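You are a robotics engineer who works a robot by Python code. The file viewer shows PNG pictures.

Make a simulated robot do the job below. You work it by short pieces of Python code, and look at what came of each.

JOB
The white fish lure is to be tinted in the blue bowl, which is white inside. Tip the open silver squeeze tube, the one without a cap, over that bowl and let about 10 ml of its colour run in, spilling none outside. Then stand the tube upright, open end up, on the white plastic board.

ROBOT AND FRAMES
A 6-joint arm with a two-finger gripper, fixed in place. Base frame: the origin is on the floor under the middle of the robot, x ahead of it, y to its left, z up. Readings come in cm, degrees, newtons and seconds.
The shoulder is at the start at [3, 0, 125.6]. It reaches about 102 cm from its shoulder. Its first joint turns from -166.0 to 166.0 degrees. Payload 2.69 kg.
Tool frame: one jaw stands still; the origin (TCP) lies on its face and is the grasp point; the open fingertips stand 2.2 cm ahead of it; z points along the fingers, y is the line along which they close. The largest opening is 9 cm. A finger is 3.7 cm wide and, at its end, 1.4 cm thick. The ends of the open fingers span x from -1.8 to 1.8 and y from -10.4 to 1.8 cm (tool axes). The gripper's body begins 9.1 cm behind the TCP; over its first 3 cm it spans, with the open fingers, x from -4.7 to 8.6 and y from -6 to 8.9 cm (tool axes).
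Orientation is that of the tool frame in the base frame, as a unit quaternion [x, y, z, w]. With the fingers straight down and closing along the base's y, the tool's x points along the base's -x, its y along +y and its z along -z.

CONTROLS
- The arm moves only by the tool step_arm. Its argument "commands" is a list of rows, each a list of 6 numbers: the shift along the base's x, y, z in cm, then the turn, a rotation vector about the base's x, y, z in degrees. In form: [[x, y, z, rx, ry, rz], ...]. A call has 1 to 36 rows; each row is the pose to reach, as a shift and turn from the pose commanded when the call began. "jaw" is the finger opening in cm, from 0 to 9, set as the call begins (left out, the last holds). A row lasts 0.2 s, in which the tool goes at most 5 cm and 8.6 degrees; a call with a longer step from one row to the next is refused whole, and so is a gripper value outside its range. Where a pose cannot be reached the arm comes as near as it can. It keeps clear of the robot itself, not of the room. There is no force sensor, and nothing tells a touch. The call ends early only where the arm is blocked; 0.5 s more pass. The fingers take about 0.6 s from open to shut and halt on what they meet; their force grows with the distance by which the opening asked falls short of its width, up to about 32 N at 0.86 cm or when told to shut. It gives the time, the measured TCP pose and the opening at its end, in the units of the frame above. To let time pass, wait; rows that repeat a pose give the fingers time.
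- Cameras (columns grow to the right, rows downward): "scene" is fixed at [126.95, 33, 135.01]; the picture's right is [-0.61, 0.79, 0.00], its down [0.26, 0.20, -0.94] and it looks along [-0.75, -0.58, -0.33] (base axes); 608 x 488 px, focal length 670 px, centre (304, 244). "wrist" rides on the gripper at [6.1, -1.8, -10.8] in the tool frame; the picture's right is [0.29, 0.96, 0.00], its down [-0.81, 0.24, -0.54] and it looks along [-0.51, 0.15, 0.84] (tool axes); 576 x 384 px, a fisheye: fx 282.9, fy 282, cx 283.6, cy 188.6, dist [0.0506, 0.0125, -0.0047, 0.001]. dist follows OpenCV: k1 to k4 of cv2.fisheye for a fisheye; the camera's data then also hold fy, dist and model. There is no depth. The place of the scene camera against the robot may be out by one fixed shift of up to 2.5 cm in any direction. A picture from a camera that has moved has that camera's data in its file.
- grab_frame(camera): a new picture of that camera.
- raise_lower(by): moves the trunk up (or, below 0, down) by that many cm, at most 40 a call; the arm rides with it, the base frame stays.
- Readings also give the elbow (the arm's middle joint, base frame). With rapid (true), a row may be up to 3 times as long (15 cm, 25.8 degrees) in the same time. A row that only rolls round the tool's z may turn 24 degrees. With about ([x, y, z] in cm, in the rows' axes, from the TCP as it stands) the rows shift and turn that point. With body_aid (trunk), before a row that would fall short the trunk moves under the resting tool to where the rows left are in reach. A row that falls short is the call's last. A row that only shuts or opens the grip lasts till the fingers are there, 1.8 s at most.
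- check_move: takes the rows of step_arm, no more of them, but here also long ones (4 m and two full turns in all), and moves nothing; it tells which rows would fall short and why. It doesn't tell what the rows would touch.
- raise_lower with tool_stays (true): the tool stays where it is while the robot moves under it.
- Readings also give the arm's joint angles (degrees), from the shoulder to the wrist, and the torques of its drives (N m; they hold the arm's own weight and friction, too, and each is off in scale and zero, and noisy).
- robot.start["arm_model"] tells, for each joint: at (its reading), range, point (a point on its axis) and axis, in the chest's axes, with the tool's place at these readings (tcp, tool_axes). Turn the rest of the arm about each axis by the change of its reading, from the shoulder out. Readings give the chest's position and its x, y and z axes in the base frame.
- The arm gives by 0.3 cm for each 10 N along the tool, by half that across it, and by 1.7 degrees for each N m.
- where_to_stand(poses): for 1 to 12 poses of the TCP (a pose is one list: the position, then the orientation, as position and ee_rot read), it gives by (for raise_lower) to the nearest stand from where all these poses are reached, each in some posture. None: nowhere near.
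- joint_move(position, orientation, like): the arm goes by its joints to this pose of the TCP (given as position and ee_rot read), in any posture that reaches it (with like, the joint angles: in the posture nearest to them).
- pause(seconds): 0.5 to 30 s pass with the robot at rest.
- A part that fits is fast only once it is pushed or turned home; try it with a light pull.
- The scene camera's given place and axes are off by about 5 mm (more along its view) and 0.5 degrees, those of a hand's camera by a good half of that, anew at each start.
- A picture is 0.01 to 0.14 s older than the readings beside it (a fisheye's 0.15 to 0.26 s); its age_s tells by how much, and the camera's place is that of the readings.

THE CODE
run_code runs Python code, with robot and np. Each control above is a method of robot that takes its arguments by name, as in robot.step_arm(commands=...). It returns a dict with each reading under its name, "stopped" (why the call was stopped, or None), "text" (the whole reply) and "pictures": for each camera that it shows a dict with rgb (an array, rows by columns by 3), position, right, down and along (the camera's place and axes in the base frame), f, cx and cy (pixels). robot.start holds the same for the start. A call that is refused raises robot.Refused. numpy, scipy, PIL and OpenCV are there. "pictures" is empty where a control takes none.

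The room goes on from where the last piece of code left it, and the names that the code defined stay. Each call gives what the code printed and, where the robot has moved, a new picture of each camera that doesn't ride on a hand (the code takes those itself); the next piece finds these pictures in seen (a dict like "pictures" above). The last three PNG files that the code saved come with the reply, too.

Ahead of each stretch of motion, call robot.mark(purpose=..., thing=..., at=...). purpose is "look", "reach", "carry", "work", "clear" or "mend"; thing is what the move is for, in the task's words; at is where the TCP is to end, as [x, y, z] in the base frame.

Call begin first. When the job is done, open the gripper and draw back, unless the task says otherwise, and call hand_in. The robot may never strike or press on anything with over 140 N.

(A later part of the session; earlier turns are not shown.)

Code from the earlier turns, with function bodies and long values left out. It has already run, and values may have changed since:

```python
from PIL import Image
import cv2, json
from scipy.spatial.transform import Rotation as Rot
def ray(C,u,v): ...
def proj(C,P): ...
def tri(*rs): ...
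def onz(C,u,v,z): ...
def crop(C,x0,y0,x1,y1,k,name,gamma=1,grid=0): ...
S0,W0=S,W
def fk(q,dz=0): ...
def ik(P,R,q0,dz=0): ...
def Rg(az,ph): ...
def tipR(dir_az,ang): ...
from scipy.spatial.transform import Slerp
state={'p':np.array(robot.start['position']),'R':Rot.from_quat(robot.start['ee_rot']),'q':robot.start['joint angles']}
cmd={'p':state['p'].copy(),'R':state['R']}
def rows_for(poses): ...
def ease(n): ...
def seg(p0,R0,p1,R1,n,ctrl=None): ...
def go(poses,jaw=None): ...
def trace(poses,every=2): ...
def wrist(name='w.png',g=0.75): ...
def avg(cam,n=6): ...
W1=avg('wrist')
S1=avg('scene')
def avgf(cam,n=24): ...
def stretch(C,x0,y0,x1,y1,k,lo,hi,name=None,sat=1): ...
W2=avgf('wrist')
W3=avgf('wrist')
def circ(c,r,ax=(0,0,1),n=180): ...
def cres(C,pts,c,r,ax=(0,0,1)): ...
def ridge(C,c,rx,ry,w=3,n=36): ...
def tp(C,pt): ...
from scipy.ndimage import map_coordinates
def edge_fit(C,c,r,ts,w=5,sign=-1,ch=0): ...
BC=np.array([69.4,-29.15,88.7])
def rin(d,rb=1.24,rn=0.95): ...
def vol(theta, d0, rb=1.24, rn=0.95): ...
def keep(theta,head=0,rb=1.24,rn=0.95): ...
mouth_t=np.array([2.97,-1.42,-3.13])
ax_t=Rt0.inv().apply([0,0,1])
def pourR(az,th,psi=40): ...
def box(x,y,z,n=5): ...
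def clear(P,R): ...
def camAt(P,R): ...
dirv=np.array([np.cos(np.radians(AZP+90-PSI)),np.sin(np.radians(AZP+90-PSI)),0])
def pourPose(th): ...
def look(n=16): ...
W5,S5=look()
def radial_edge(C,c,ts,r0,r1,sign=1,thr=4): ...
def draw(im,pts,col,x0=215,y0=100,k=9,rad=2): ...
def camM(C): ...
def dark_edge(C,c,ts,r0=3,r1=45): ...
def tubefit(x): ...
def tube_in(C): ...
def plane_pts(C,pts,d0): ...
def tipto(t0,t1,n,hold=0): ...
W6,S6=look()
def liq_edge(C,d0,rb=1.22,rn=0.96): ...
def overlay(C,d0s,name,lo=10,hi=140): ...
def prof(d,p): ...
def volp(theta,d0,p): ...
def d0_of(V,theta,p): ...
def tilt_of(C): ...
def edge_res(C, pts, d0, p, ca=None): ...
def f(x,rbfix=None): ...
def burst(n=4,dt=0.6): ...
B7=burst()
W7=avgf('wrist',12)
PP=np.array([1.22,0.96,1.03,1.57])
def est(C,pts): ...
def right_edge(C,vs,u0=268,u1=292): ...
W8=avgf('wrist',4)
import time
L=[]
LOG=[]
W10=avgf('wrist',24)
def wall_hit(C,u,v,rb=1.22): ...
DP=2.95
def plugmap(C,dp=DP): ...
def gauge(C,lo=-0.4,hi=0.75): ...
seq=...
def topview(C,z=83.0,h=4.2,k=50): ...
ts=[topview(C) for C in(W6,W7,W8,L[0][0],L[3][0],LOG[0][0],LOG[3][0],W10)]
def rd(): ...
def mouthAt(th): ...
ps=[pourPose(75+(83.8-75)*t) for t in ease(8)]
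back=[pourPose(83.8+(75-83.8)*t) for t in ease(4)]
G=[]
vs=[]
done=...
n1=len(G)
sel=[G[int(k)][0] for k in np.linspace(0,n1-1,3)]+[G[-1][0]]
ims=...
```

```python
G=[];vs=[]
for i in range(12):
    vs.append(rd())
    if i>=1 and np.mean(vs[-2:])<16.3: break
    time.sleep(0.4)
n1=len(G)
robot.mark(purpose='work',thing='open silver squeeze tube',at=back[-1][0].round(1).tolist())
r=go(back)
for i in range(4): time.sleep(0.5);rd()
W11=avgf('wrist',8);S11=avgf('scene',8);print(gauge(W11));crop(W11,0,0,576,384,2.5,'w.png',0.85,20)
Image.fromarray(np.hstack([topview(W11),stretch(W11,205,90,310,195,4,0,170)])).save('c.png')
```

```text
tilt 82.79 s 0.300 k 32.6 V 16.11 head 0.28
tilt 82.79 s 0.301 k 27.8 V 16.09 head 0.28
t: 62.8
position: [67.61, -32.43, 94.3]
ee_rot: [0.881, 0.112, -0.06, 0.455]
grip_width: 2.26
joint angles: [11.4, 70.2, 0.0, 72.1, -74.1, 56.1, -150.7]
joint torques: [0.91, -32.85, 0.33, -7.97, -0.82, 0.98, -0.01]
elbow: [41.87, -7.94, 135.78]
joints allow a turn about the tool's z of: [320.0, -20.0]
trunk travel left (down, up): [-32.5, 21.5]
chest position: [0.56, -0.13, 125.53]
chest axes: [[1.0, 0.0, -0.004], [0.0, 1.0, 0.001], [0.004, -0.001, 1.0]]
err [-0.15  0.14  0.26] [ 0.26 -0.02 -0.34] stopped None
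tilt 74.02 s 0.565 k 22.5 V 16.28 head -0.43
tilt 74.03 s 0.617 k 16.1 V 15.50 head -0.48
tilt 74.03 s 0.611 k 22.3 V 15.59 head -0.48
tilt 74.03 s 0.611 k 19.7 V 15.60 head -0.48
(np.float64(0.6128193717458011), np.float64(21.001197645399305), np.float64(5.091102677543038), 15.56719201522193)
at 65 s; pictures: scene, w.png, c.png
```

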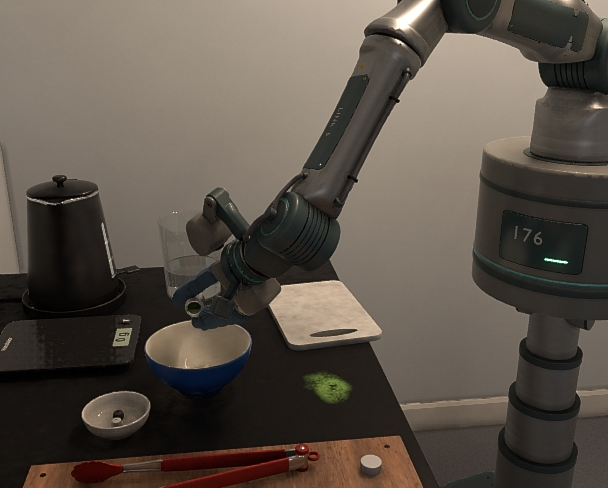

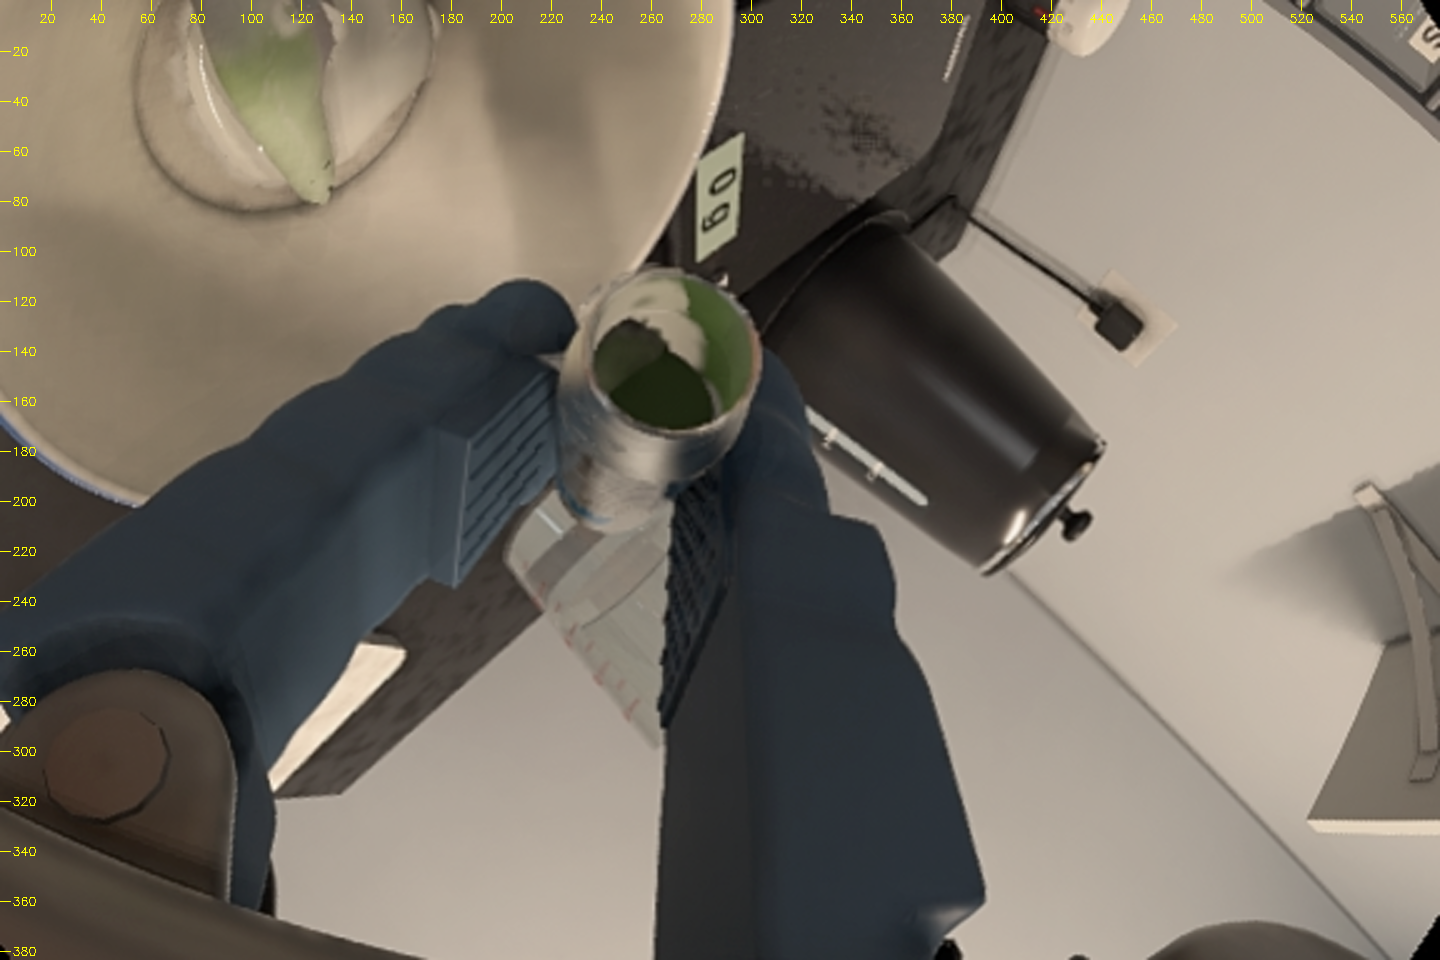

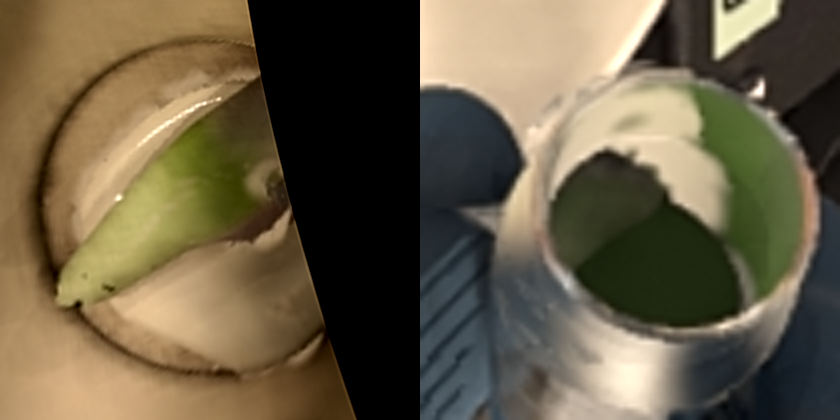

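```python
a=crop(W3,330,240,520,384,4,'c.png',0.8,10); b=crop(W2,310,230,440,330,5,'d.png',0.8,10); crop(S1,255,272,390,356,9,'e.png',0.7,10)
# board top: its far long edge as seen in three wrist views
def line_pts(C,us,v0,v1):
    g=C['rgb'].astype(float).mean(2);out=[]
    for u in us:
        y=np.arange(v0,v1,0.1);val=map_coordinates(g,[y,np.full_like(y,u)],order=3);out.append((u,y[np.gradient(val).argmax()]))
    return out
E=[(W1,line_pts(W1,range(175,260,10),215,255)),(W2,line_pts(W2,range(170,260,10),280,320)+line_pts(W2,[372,380,386],250,270)),(W3,line_pts(W3,range(155,255,10),315,355)+line_pts(W3,range(385,450,10),255,295)),(W5,[]),]
for z in(82.2,82.4,82.6,82.8,83.0):
    P=np.array([onz(C,u,v,z)[:2] for C,p in E for u,v in p]);c=P.mean(0);U,s_,Vt=np.linalg.svd(P-c);print(z,c.round(2),Vt[0].round(3),round(s_[1]/np.sqrt(len(P)),3))
for z in(82.6,): print([onz(W1,u,v,z).tolist() for u,v in((160,250),(190,378),(193,313))],[onz(W2,u,v,z).tolist() for u,v in((400,260),(152,320))],[onz(W0,u,v,z).tolist() for u,v in((378,138),(422,224))])
```

```text
82.2 [ 48.15 -32.27] [-0.606 -0.796] 0.058
82.4 [ 48.2  -32.28] [-0.605 -0.796] 0.057
82.6 [ 48.24 -32.29] [-0.604 -0.797] 0.069
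82.8 [ 48.29 -32.3 ] [-0.603 -0.797] 0.087
83.0 [ 48.33 -32.31] [-0.603 -0.798] 0.11
[[53.37, -24.98, 82.6], [41.13, -15.5, 82.6], [45.87, -22.06, 82.6]] [[39.13, -43.45, 82.6], [53.3, -25.04, 82.6]] [[27.33, -34.85, 82.6], [41.48, -16.63, 82.6]]
at 65 s; pictures: c.png, d.png, e.png
```

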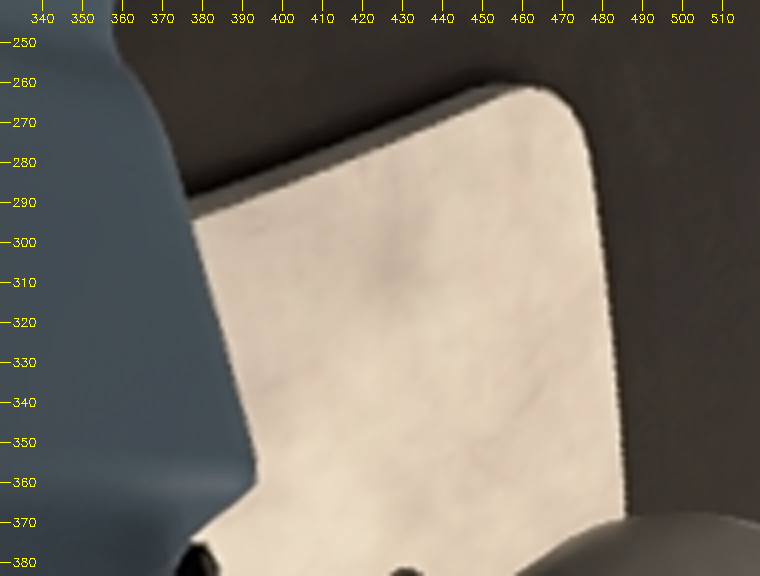

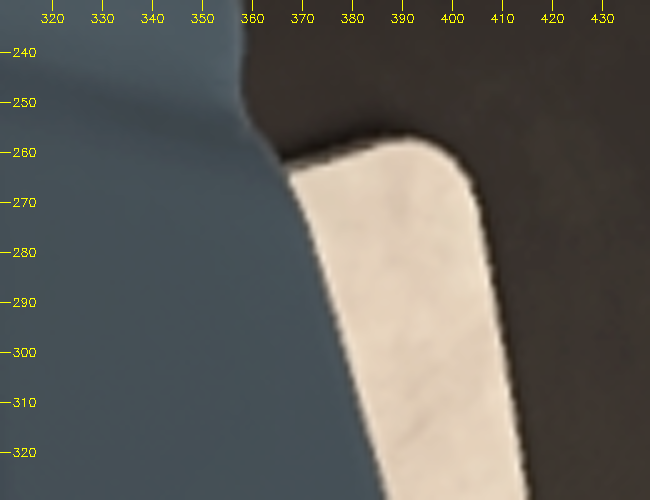

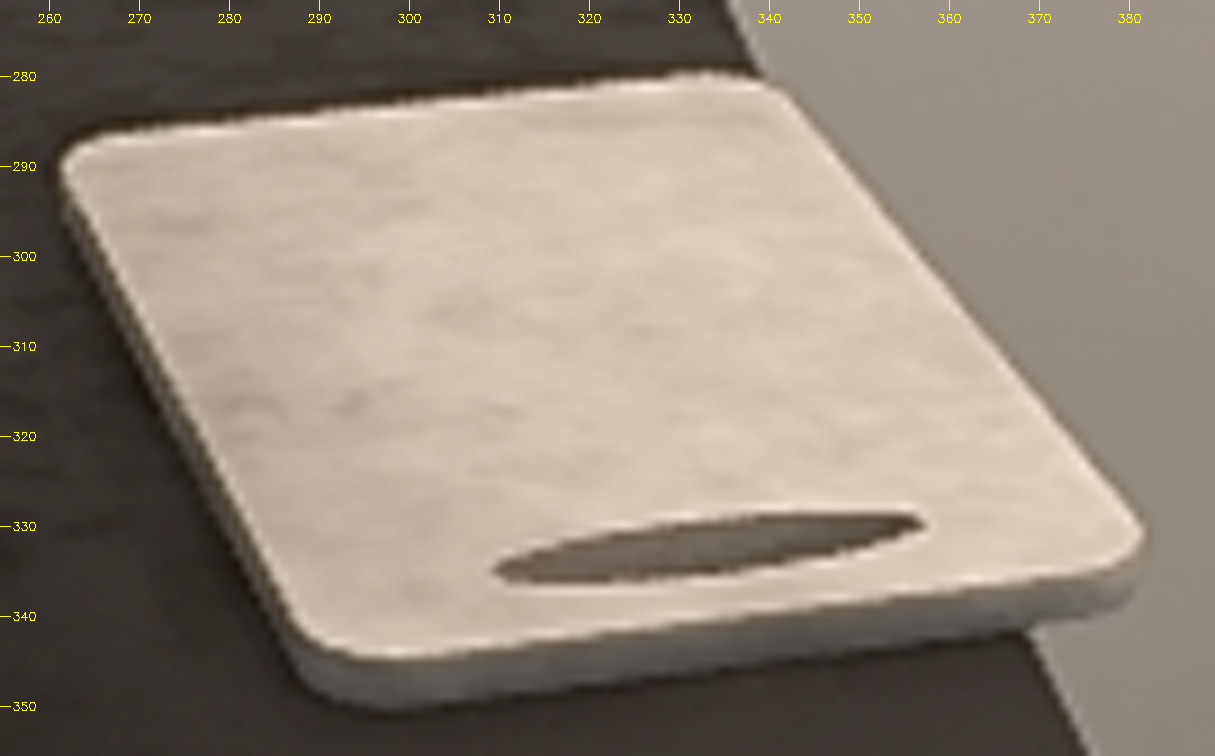

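```python
c,a=tube_in(W11);a_tool=state['R'].inv().apply(a);m_tool=state['R'].inv().apply(c-state['p']);print(a_tool.round(3),ax_t.round(3),m_tool.round(2),mouth_t)
Rf=Rg(-64,45);v=Rf.apply(a_tool);k=np.cross(v,[0,0,1]);Rf=Rot.from_rotvec(k)*Rf;Rf=Rot.from_rotvec(np.radians([-0.2,-0.15,0]))*Rf
PL=np.array([41.0,-31.0,91.25])
p1=[pourPose(75+(38-75)*t) for t in (0.08,0.22,0.38,0.54,0.70,0.85,1.0)]
Ra=p1[-1][1];ma=p1[-1][0]+Ra.apply(mouth_t);me=PL+[0.2,-0.2,1.0]
sl=Slerp([0,1],Rot.concatenate([Ra,Rf]));p2=[];N=24
for t in np.arange(1,N+1)/N:
    tt=0.55*t+0.45*(1-(1-t)**2) if True else t
    tt=0.5*tt+0.5*(3*t*t-2*t**3)
    m=(1-tt)**3*ma+3*(1-tt)**2*tt*(ma+[-3,-1,7])+3*(1-tt)*tt*tt*(me+[1.5,0,12])+tt**3*me
    u=min(1,t/0.85);u=0.4*u+0.6*(1-(1-u)**2);R=sl(min(u,1));p2.append((m-R.apply(mouth_t),R))
path=p1+p2;q=state['q'];prev=(cmd['p'],cmd['R']);ok=True
for P,R in path:
    q,e=ik(P,R,q);st=np.degrees((R*prev[1].inv()).magnitude());cl=clear(P,R);ds=np.linalg.norm(P-prev[0])
    print(P.round(1),round(np.degrees(np.arccos(R.apply(a_tool)[2]))),cl,round(st,1),round(ds,1),q,e);prev=(P,R)
    ok&=(st<8.5 and min(cl)>1.7 and e<.1 and abs(q[4])<160)
chk=robot.check_move(commands=rows_for(path))['text'];print(chk,ok)
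if ok and 'every row' in chk:
    robot.mark(purpose='carry',thing='open silver squeeze tube',at=path[-1][0].round(1).tolist())
    r=go(path);W12=avgf('wrist',6);S12=avgf('scene',8);crop(W12,0,0,576,384,2.5,'w.png',0.9,20);crop(S12,265,230,395,356,8,'d.png',0.8,10)
    c,a=tube_in(W12);print(c.round(2),a.round(3))
```

```text
[ 0.708  0.018 -0.706] [ 0.706 -0.    -0.708] [ 3.23 -1.25 -3.14] [ 2.97 -1.42 -3.13]
[ 67.8 -32.6  94.1] 71 [2.0, 1.8] 3.0 0.0 [  12.    70.4    0.    71.6  -73.9   53.8 -150. ] 0.0
[ 67.8 -32.5  94.1] 66 [2.3, 1.8] 5.2 0.0 [  12.9   68.3    0.    74.4  -73.7   48.9 -147.2] 0.0
[ 67.9 -32.5  94.2] 60 [2.8, 2.0] 5.9 0.2 [  14.1   66.     0.    77.4  -73.8   43.3 -144. ] 0.0
[ 68.  -32.4  94.4] 54 [3.4, 2.3] 5.9 0.2 [  15.4   63.9    0.    80.1  -74.4   37.6 -140.7] 0.0
[ 68.1 -32.2  94.6] 48 [3.9, 2.7] 5.9 0.3 [  16.7   62.     0.    82.7  -75.5   31.9 -137. ] 0.0
[ 68.2 -32.1  94.8] 43 [4.4, 3.1] 5.6 0.3 [  18.    60.5    0.    84.8  -77.3   26.5 -132.9] 0.0
[ 68.4 -31.9  94.8] 37 [4.5, 3.4] 5.5 0.2 [  19.3   59.4    0.    86.7  -80.7   21.1 -127.3] 0.0
[ 68.  -31.8  95.3] 35 [4.9, 3.7] 5.0 0.7 [  19.2   58.5    0.    88.3  -84.5   21.5 -118.6] 0.0
[ 67.4 -31.8  95.8] 32 [5.2, 3.9] 4.8 0.8 [  19.1   57.4    0.    90.2  -88.3   22.  -109.9] 0.0
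[ 66.6 -31.7  96.4] 29 [5.3, 4.0] 4.6 1.0 [  19.1   56.2    0.    92.4  -92.2   22.6 -101.3] 0.0
[ 65.5 -31.7  96.9] 27 [5.3, 4.1] 4.4 1.2 [ 19.2  54.9   0.   95.  -96.4  23.3 -92.8] 0.0
[ 64.3 -31.7  97.4] 24 [5.1, 4.1] 4.2 1.3 [  19.4   53.5    0.    97.9 -100.7   24.1  -84.2] 0.0
[ 62.8 -31.7  97.8] 22 [4.9, 4.2] 4.0 1.5 [  19.7   52.1    0.   101.  -105.2   25.   -75.6] 0.0
[ 61.1 -31.7  98.1] 20 [4.9, 4.5] 3.9 1.7 [  20.1   50.7    0.   104.3 -109.8   26.1  -67.2] 0.0
[ 59.3 -31.7  98.3] 18 [5.2, 5.1] 3.7 1.9 [  20.5   49.4    0.   107.8 -114.4   27.4  -58.9] 0.0
[ 57.3 -31.8  98.4] 16 [5.9, 6.1] 3.5 2.0 [  21.1   48.3    0.   111.3 -119.    28.8  -50.9] 0.0
[ 55.3 -31.8  98.3] 14 [6.9, 7.3] 3.3 2.0 [  21.8   47.4    0.   114.8 -123.3   30.5  -43.2] 0.0
[ 53.2 -31.8  98.1] 12 [8.1, 8.8] 3.1 2.1 [  22.6   46.7    0.   118.1 -127.5   32.4  -36.1] 0.0
[ 51.2 -31.9  97.7] 10 [9.3, 10.2] 2.9 2.1 [  23.4   46.5    0.   121.1 -131.3   34.5  -29.4] 0.0
[ 49.2 -31.9  97.2] 9 [10.5, 11.7] 2.7 2.0 [  24.3   46.6    0.   123.9 -134.8   36.7  -23.3] 0.0
[ 47.4 -31.9  96.5] 7 [11.7, 13.1] 2.6 1.9 [  25.1   47.1    0.   126.3 -137.8   39.1  -17.8] 0.0
[ 45.8 -32.   95.8] 6 [12.8, 14.5] 2.4 1.8 [  25.9   47.9    0.   128.3 -140.4   41.4  -12.8] 0.0
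[ 44.3 -32.   94.9] 4 [13.7, 15.6] 2.2 1.7 [  26.7   49.1    0.   129.8 -142.6   43.8   -8.5] 0.0
[ 43.1 -32.   93.9] 3 [14.5, 16.7] 2.0 1.5 [  27.4   50.6    0.   130.8 -144.3   46.    -4.7] 0.0
[ 42.1 -32.   92.9] 2 [15.2, 17.5] 1.8 1.4 [  27.9   52.2    0.   131.5 -145.7   48.    -1.4] 0.0
[ 41.4 -32.   91.9] 1 [15.8, 18.2] 1.6 1.3 [  28.3   53.9    0.   131.7 -146.7   49.8    1.4] 0.0
[ 40.8 -32.   90.9] 0 [16.2, 18.6] 1.4 1.1 [  28.5   55.6    0.   131.7 -147.3   51.3    3.7] 0.0
[ 40.4 -32.   90. ] 0 [16.5, 19.0] 0.5 1.0 [  28.8   57.1    0.   131.4 -148.    52.4    5. ] 0.0
[ 40.2 -32.   89.2] 0 [16.6, 19.3] 0.0 0.9 [  29.    58.5    0.   131.1 -148.6   53.3    5.6] 0.0
[ 40.  -32.   88.5] 0 [16.7, 19.4] 0.0 0.7 [  29.2   59.6    0.   130.7 -149.    53.9    6.1] 0.0
[ 39.9 -32.   88. ] 0 [16.7, 19.5] 0.0 0.5 [  29.2   60.4    0.   130.3 -149.2   54.3    6.3] 0.0
every row is in reach True
t: 71.9
position: [39.74, -31.91, 88.09]
ee_rot: [0.784, -0.488, 0.322, 0.207]
grip_width: 2.26
joint angles: [29.4, 59.7, 0.0, 131.5, -149.9, 54.6, 7.1]
joint torques: [1.23, -24.8, 0.52, -0.33, 0.06, 1.14, -0.02]
elbow: [35.08, -18.22, 142.86]
joints allow a turn about the tool's z of: [160.0, -180.0]
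trunk travel left (down, up): [-32.5, 21.5]
chest position: [0.28, -0.22, 125.54]
chest axes: [[1.0, 0.0, -0.0028], [0.0, 1.0, 0.0015], [0.0028, -0.0015, 1.0]]
err [-0.18  0.07  0.13] [ 0.43 -0.2  -0.04] stopped None
[ 41.1  -31.08  92.51] [-0.003 -0.008  1.   ]
at 72 s; pictures: scene, w.png, d.png
```

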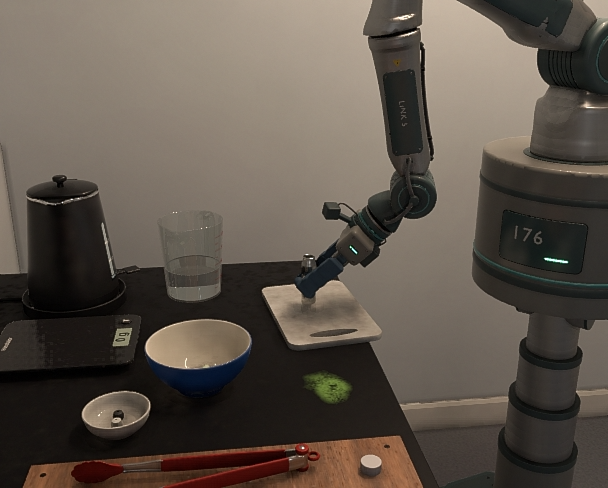

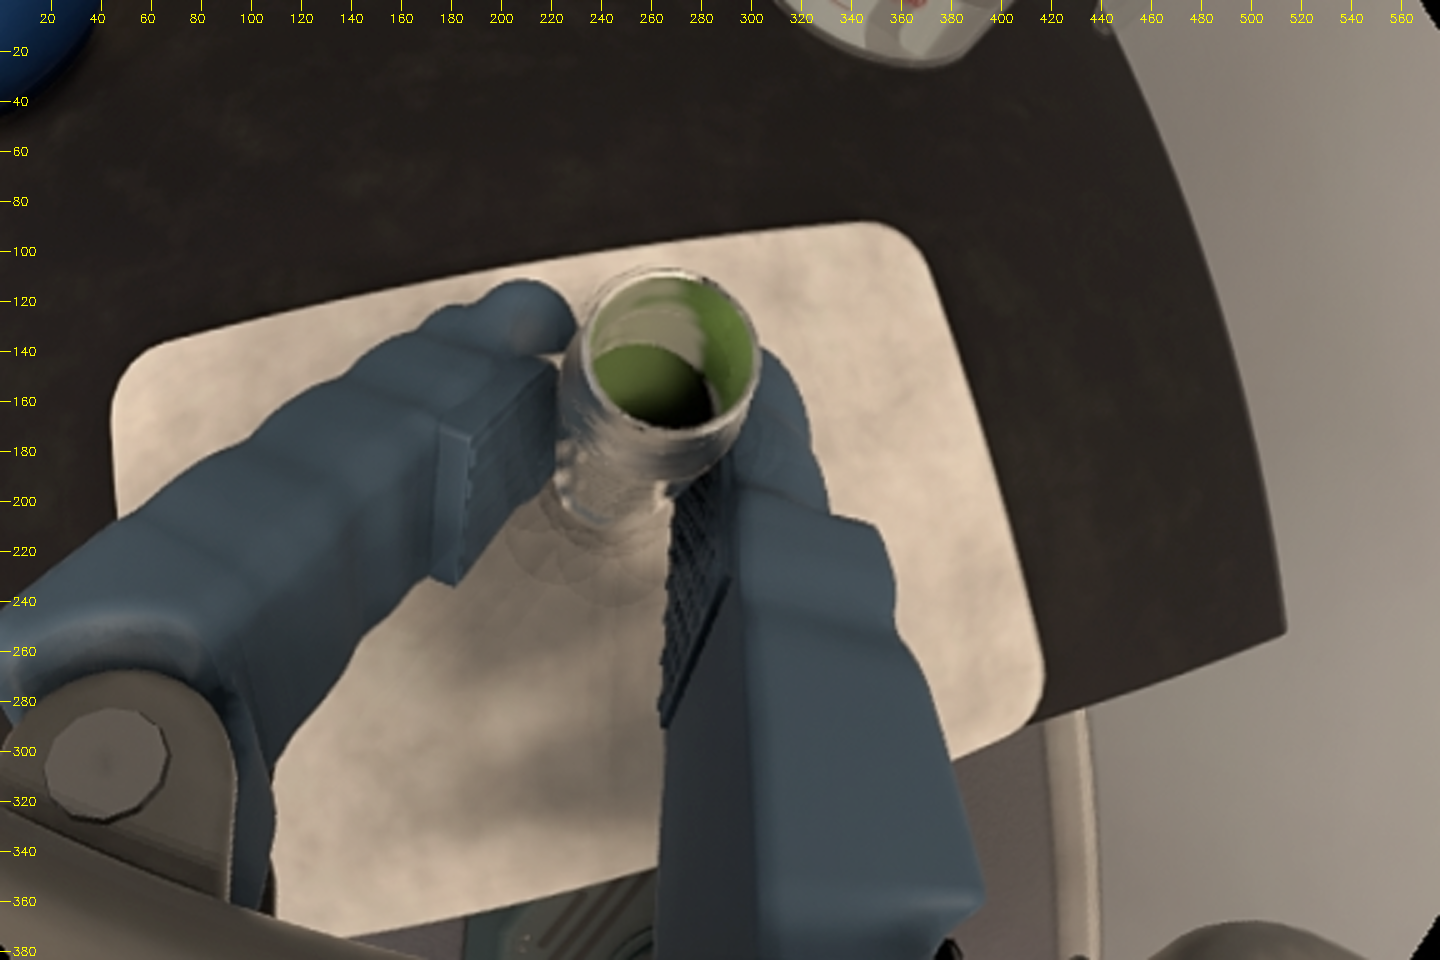

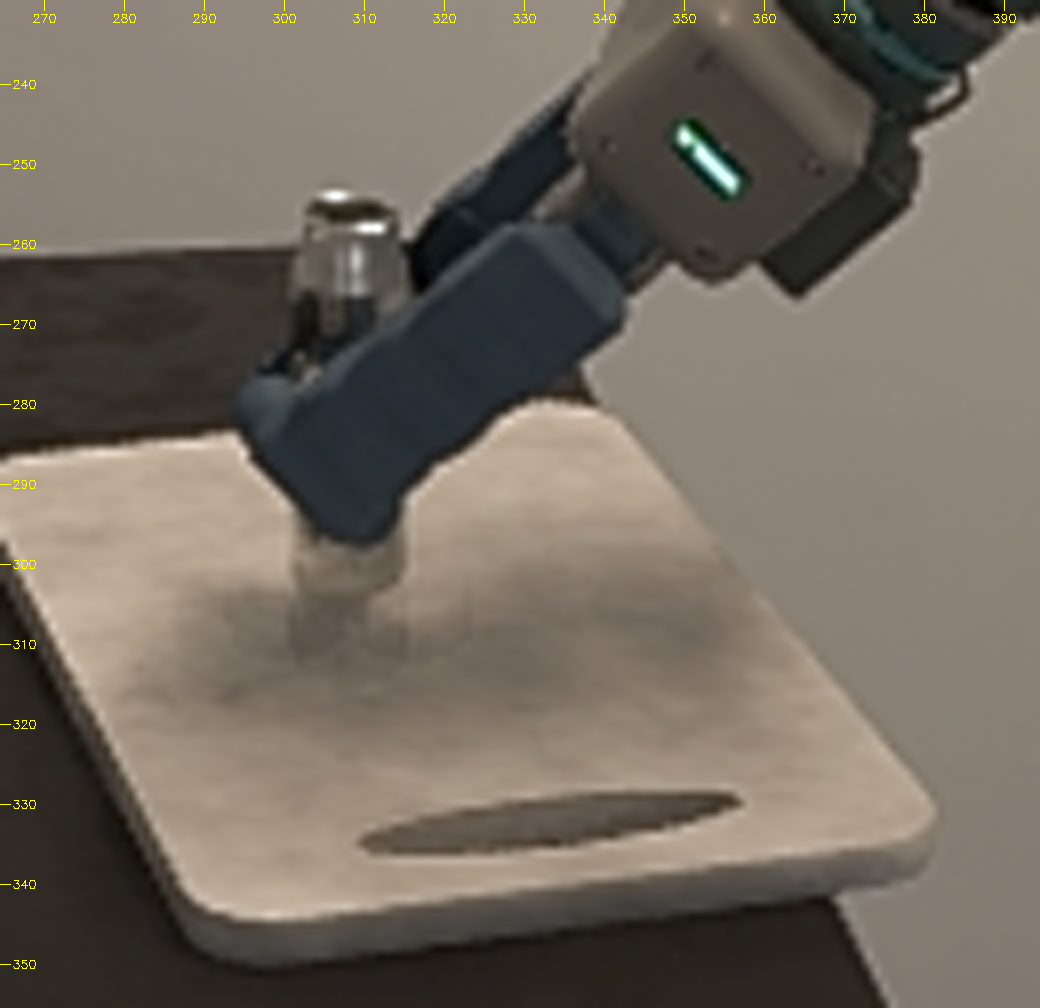

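```python
Pe=cmd['p']+[0,0,-1.25];Rn=Rot.from_rotvec(np.radians([-0.3,0.15,0]))*cmd['R']
robot.mark(purpose='carry',thing='open silver squeeze tube',at=Pe.round(1).tolist())
r=go(seg(cmd['p'],cmd['R'],Pe,Rn,5))
W13=avgf('wrist',6);S13=avgf('scene',8);crop(W13,170,90,330,250,6,'c.png',0.9,10);crop(S13,280,240,350,330,11,'d.png',0.8,10)
c,a=tube_in(W13);print(c.round(2),a.round(3))
```

```text
t: 73.6
position: [39.72, -31.81, 86.95]
ee_rot: [0.783, -0.486, 0.324, 0.212]
grip_width: 2.26
joint angles: [29.1, 61.8, 0.0, 130.4, -149.6, 55.9, 7.3]
joint torques: [1.17, -23.54, 0.52, -0.24, -0.23, 0.76, 0.07]
elbow: [35.83, -18.14, 141.36]
joints allow a turn about the tool's z of: [160.0, -180.0]
trunk travel left (down, up): [-32.5, 21.5]
chest position: [0.27, -0.21, 125.54]
chest axes: [[1.0, 0.0, -0.0028], [0.0, 1.0, 0.0014], [0.0028, -0.0014, 1.0]]
err [-0.2   0.17  0.24] [ 0.07 -0.24 -0.06] stopped None
[ 41.05 -31.15  91.39] [-0.003  0.003  1.   ]
at 74 s; pictures: scene, c.png, d.png
```

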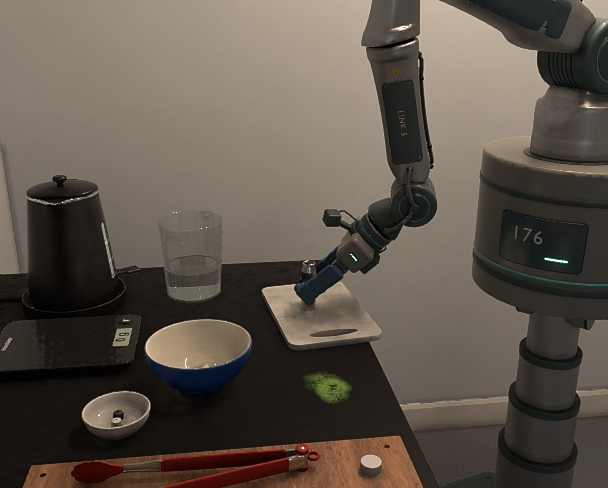

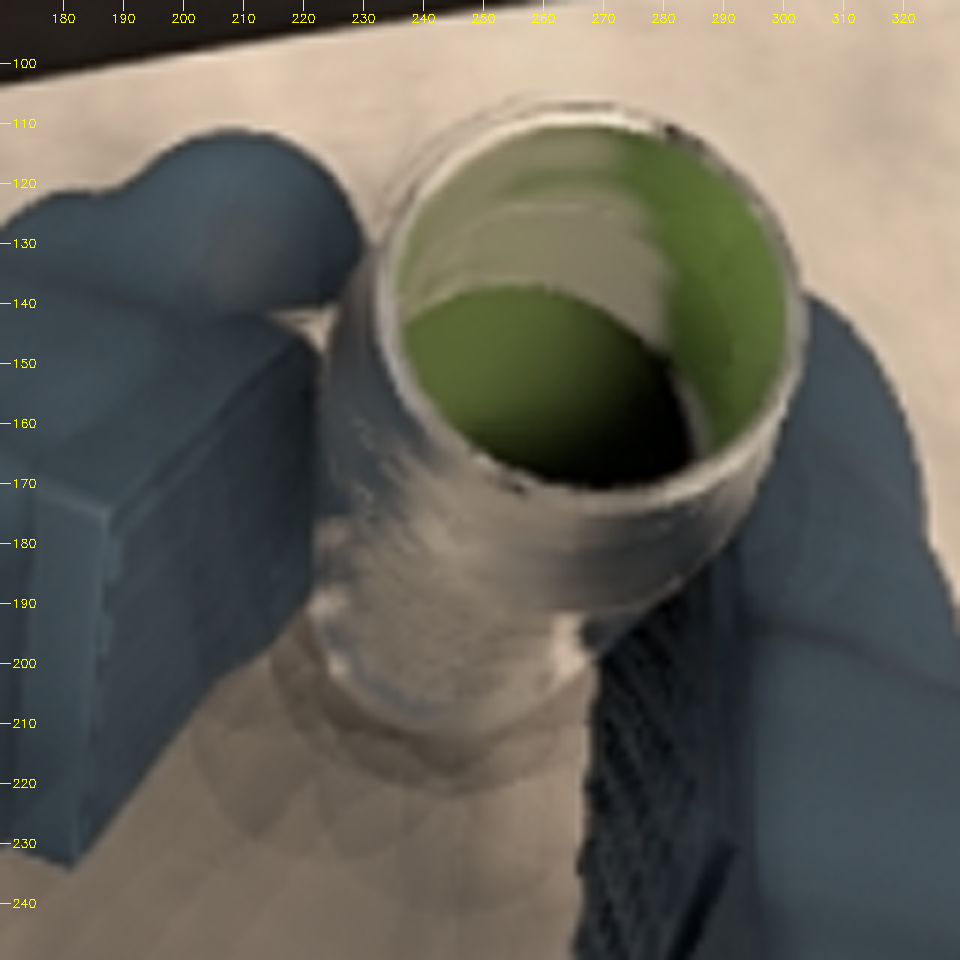

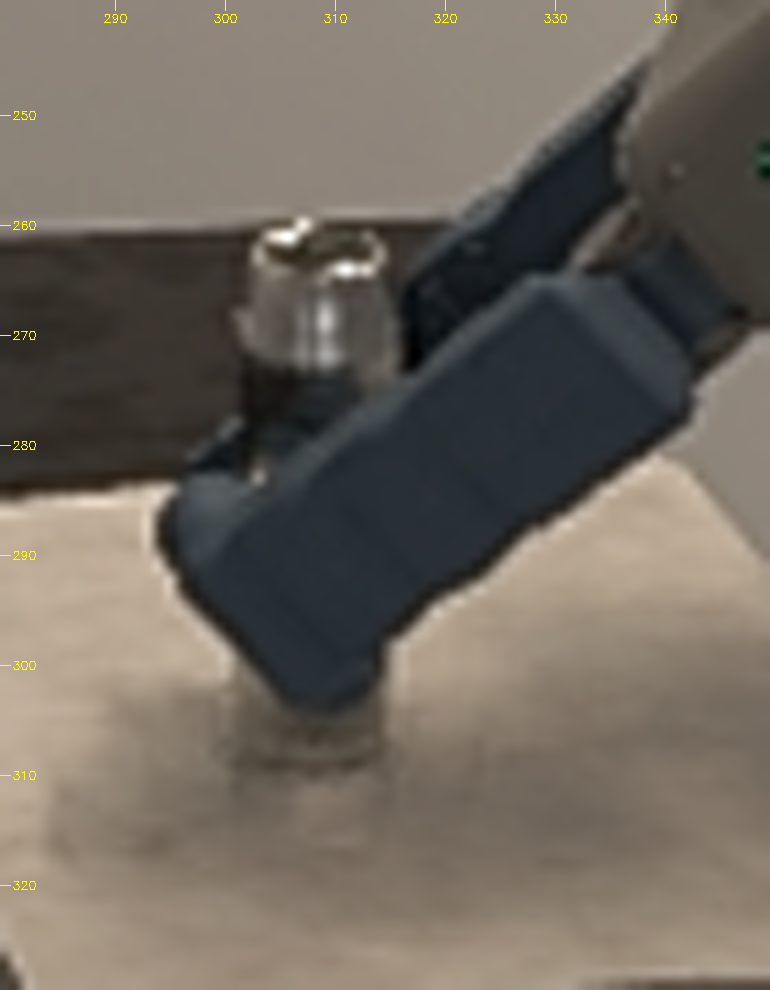

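```python
p0=cmd['p'].copy();R=cmd['R'];rt=R.apply([0,1,0]);zb=-R.apply([0,0,1])
Pend=p0+rt*1.2+zb*7+[0,0,11]
ps=[(p0,R)]*3+[(p0+rt*0.35,R),(p0+rt*0.8+zb*0.4,R)]+seg(p0+rt*0.8+zb*0.4,R,Pend,R,9,ctrl=p0+rt*1.3+zb*6)
robot.mark(purpose='clear',thing='open silver squeeze tube',at=Pend.round(1).tolist())
r=go(ps,jaw=6.5)
W14=avgf('wrist',8);S14=avgf('scene',12);crop(W14,0,0,576,384,2.5,'w.png',0.75,20);crop(S14,120,235,395,425,5,'d.png',0.6,20)
df=np.abs(S14['f32']-S1['rgb'].astype(float)*S14['f32'][380:470,0:300].mean()/S1['rgb'][380:470,0:300].mean()).mean(2)
Image.fromarray(cv2.resize(np.clip(df[200:,:450]*8,0,255).astype(np.uint8),None,fx=3,fy=3)).save('e.png')
```

```text
t: 77.8
position: [36.72, -28.03, 102.06]
ee_rot: [0.784, -0.487, 0.322, 0.212]
grip_width: 6.44
joint angles: [25.6, 35.1, 0.0, 146.9, -141.7, 46.9, 0.3]
joint torques: [1.08, -19.02, 0.29, -1.64, -0.14, 1.19, 0.04]
elbow: [26.81, -11.89, 156.54]
out of reach, approached as far as the arm can: row 14 (row 14: joint 3 at its end (1 is at the shoulder); short by 1.0 cm and 0.0 degrees)
joints allow a turn about the tool's z of: [170.0, -170.0]
trunk travel left (down, up): [-32.5, 21.5]
chest position: [0.23, -0.17, 125.54]
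chest axes: [[1.0, 0.0, -0.0025], [0.0, 1.0, 0.0011], [0.0025, -0.0011, 1.0]]
err [-0.03 -0.06 -0.58] [ 0.24 -0.05 -0.14] stopped None
at 79 s; pictures: scene, w.png, d.png, e.png
```

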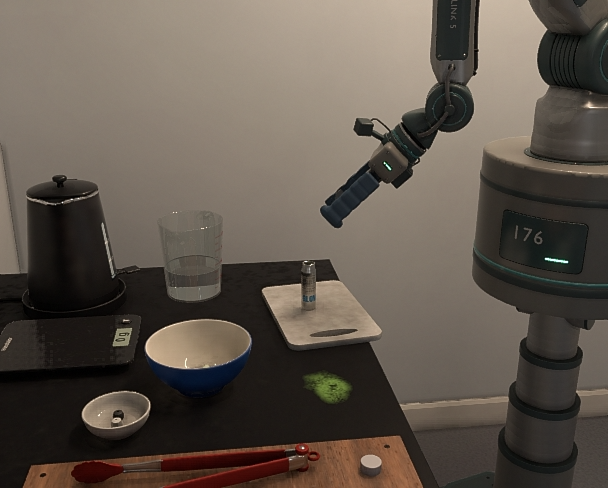

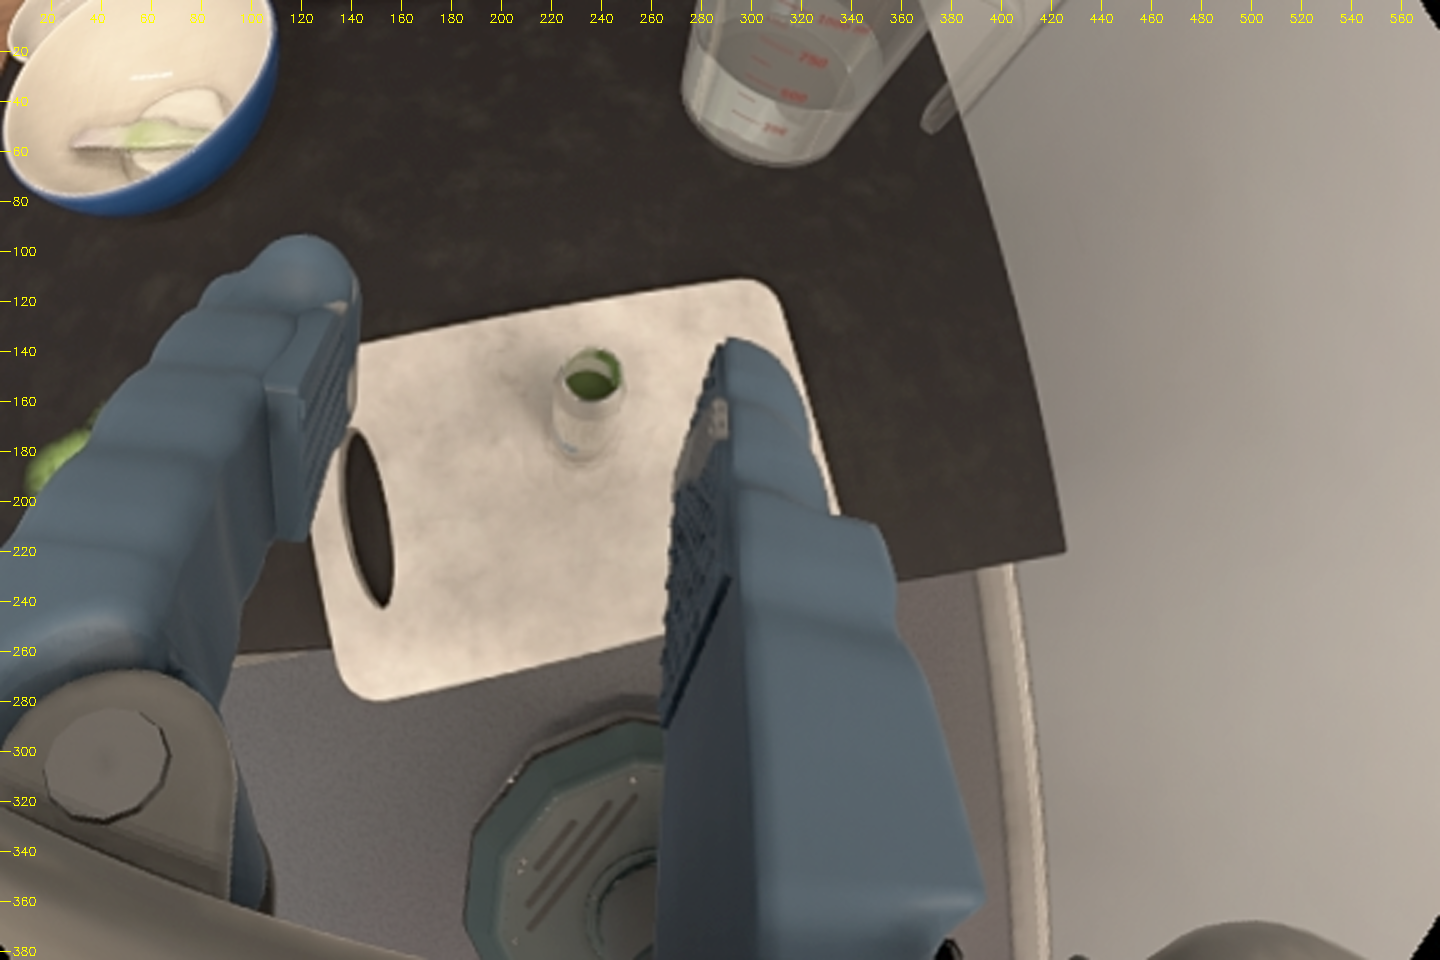

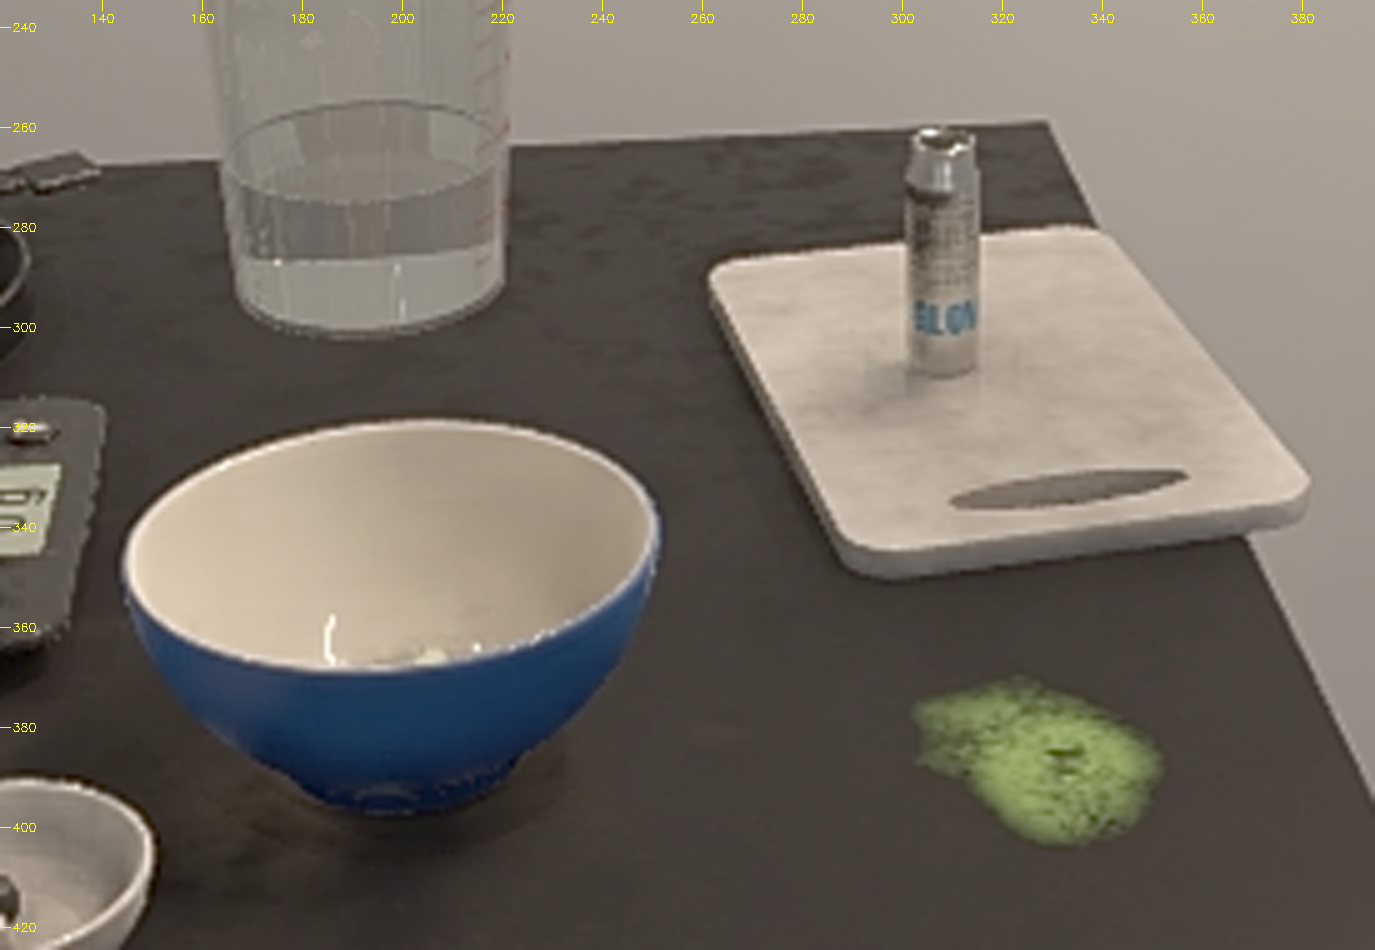

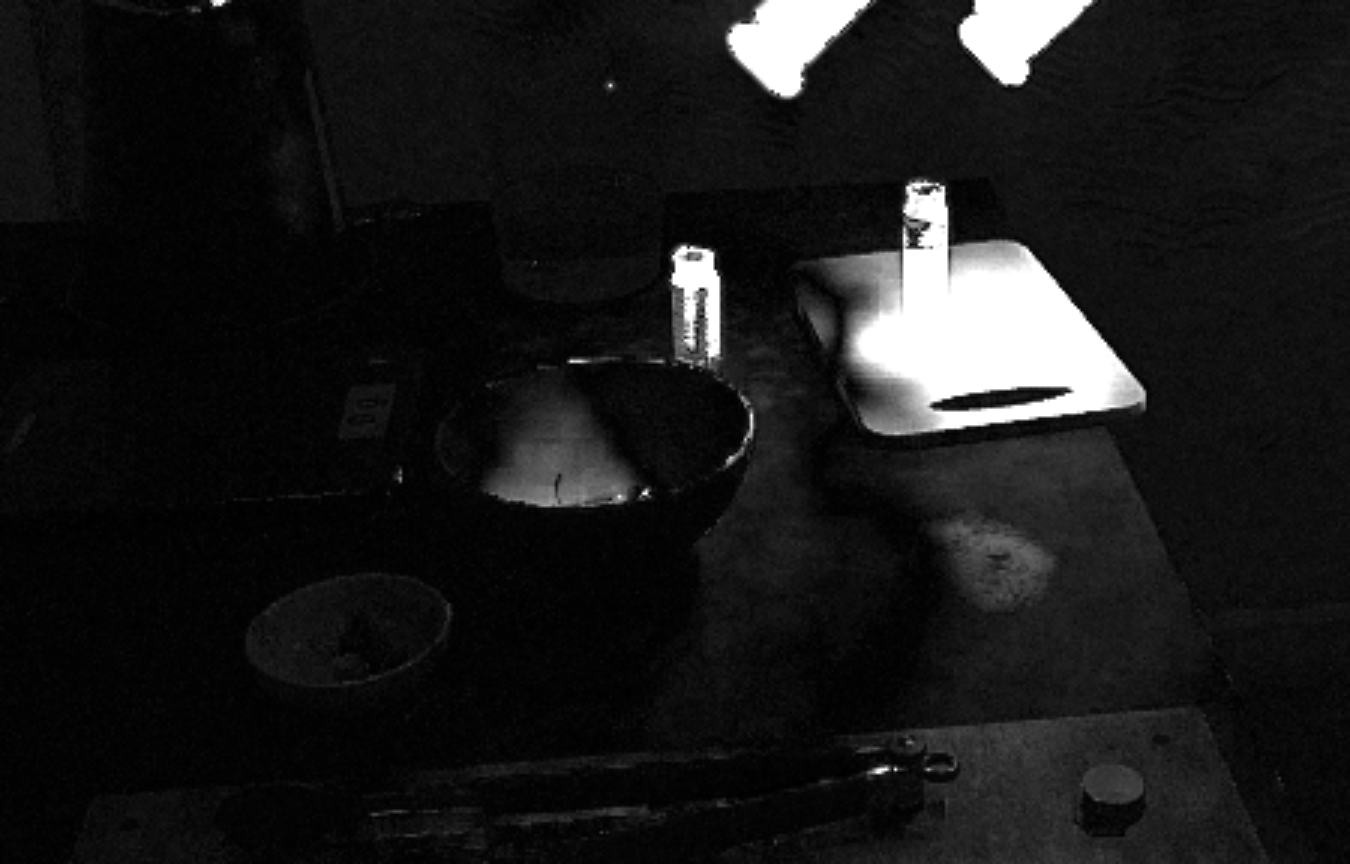

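Request:
hand_in()

```text
Handed in.
```

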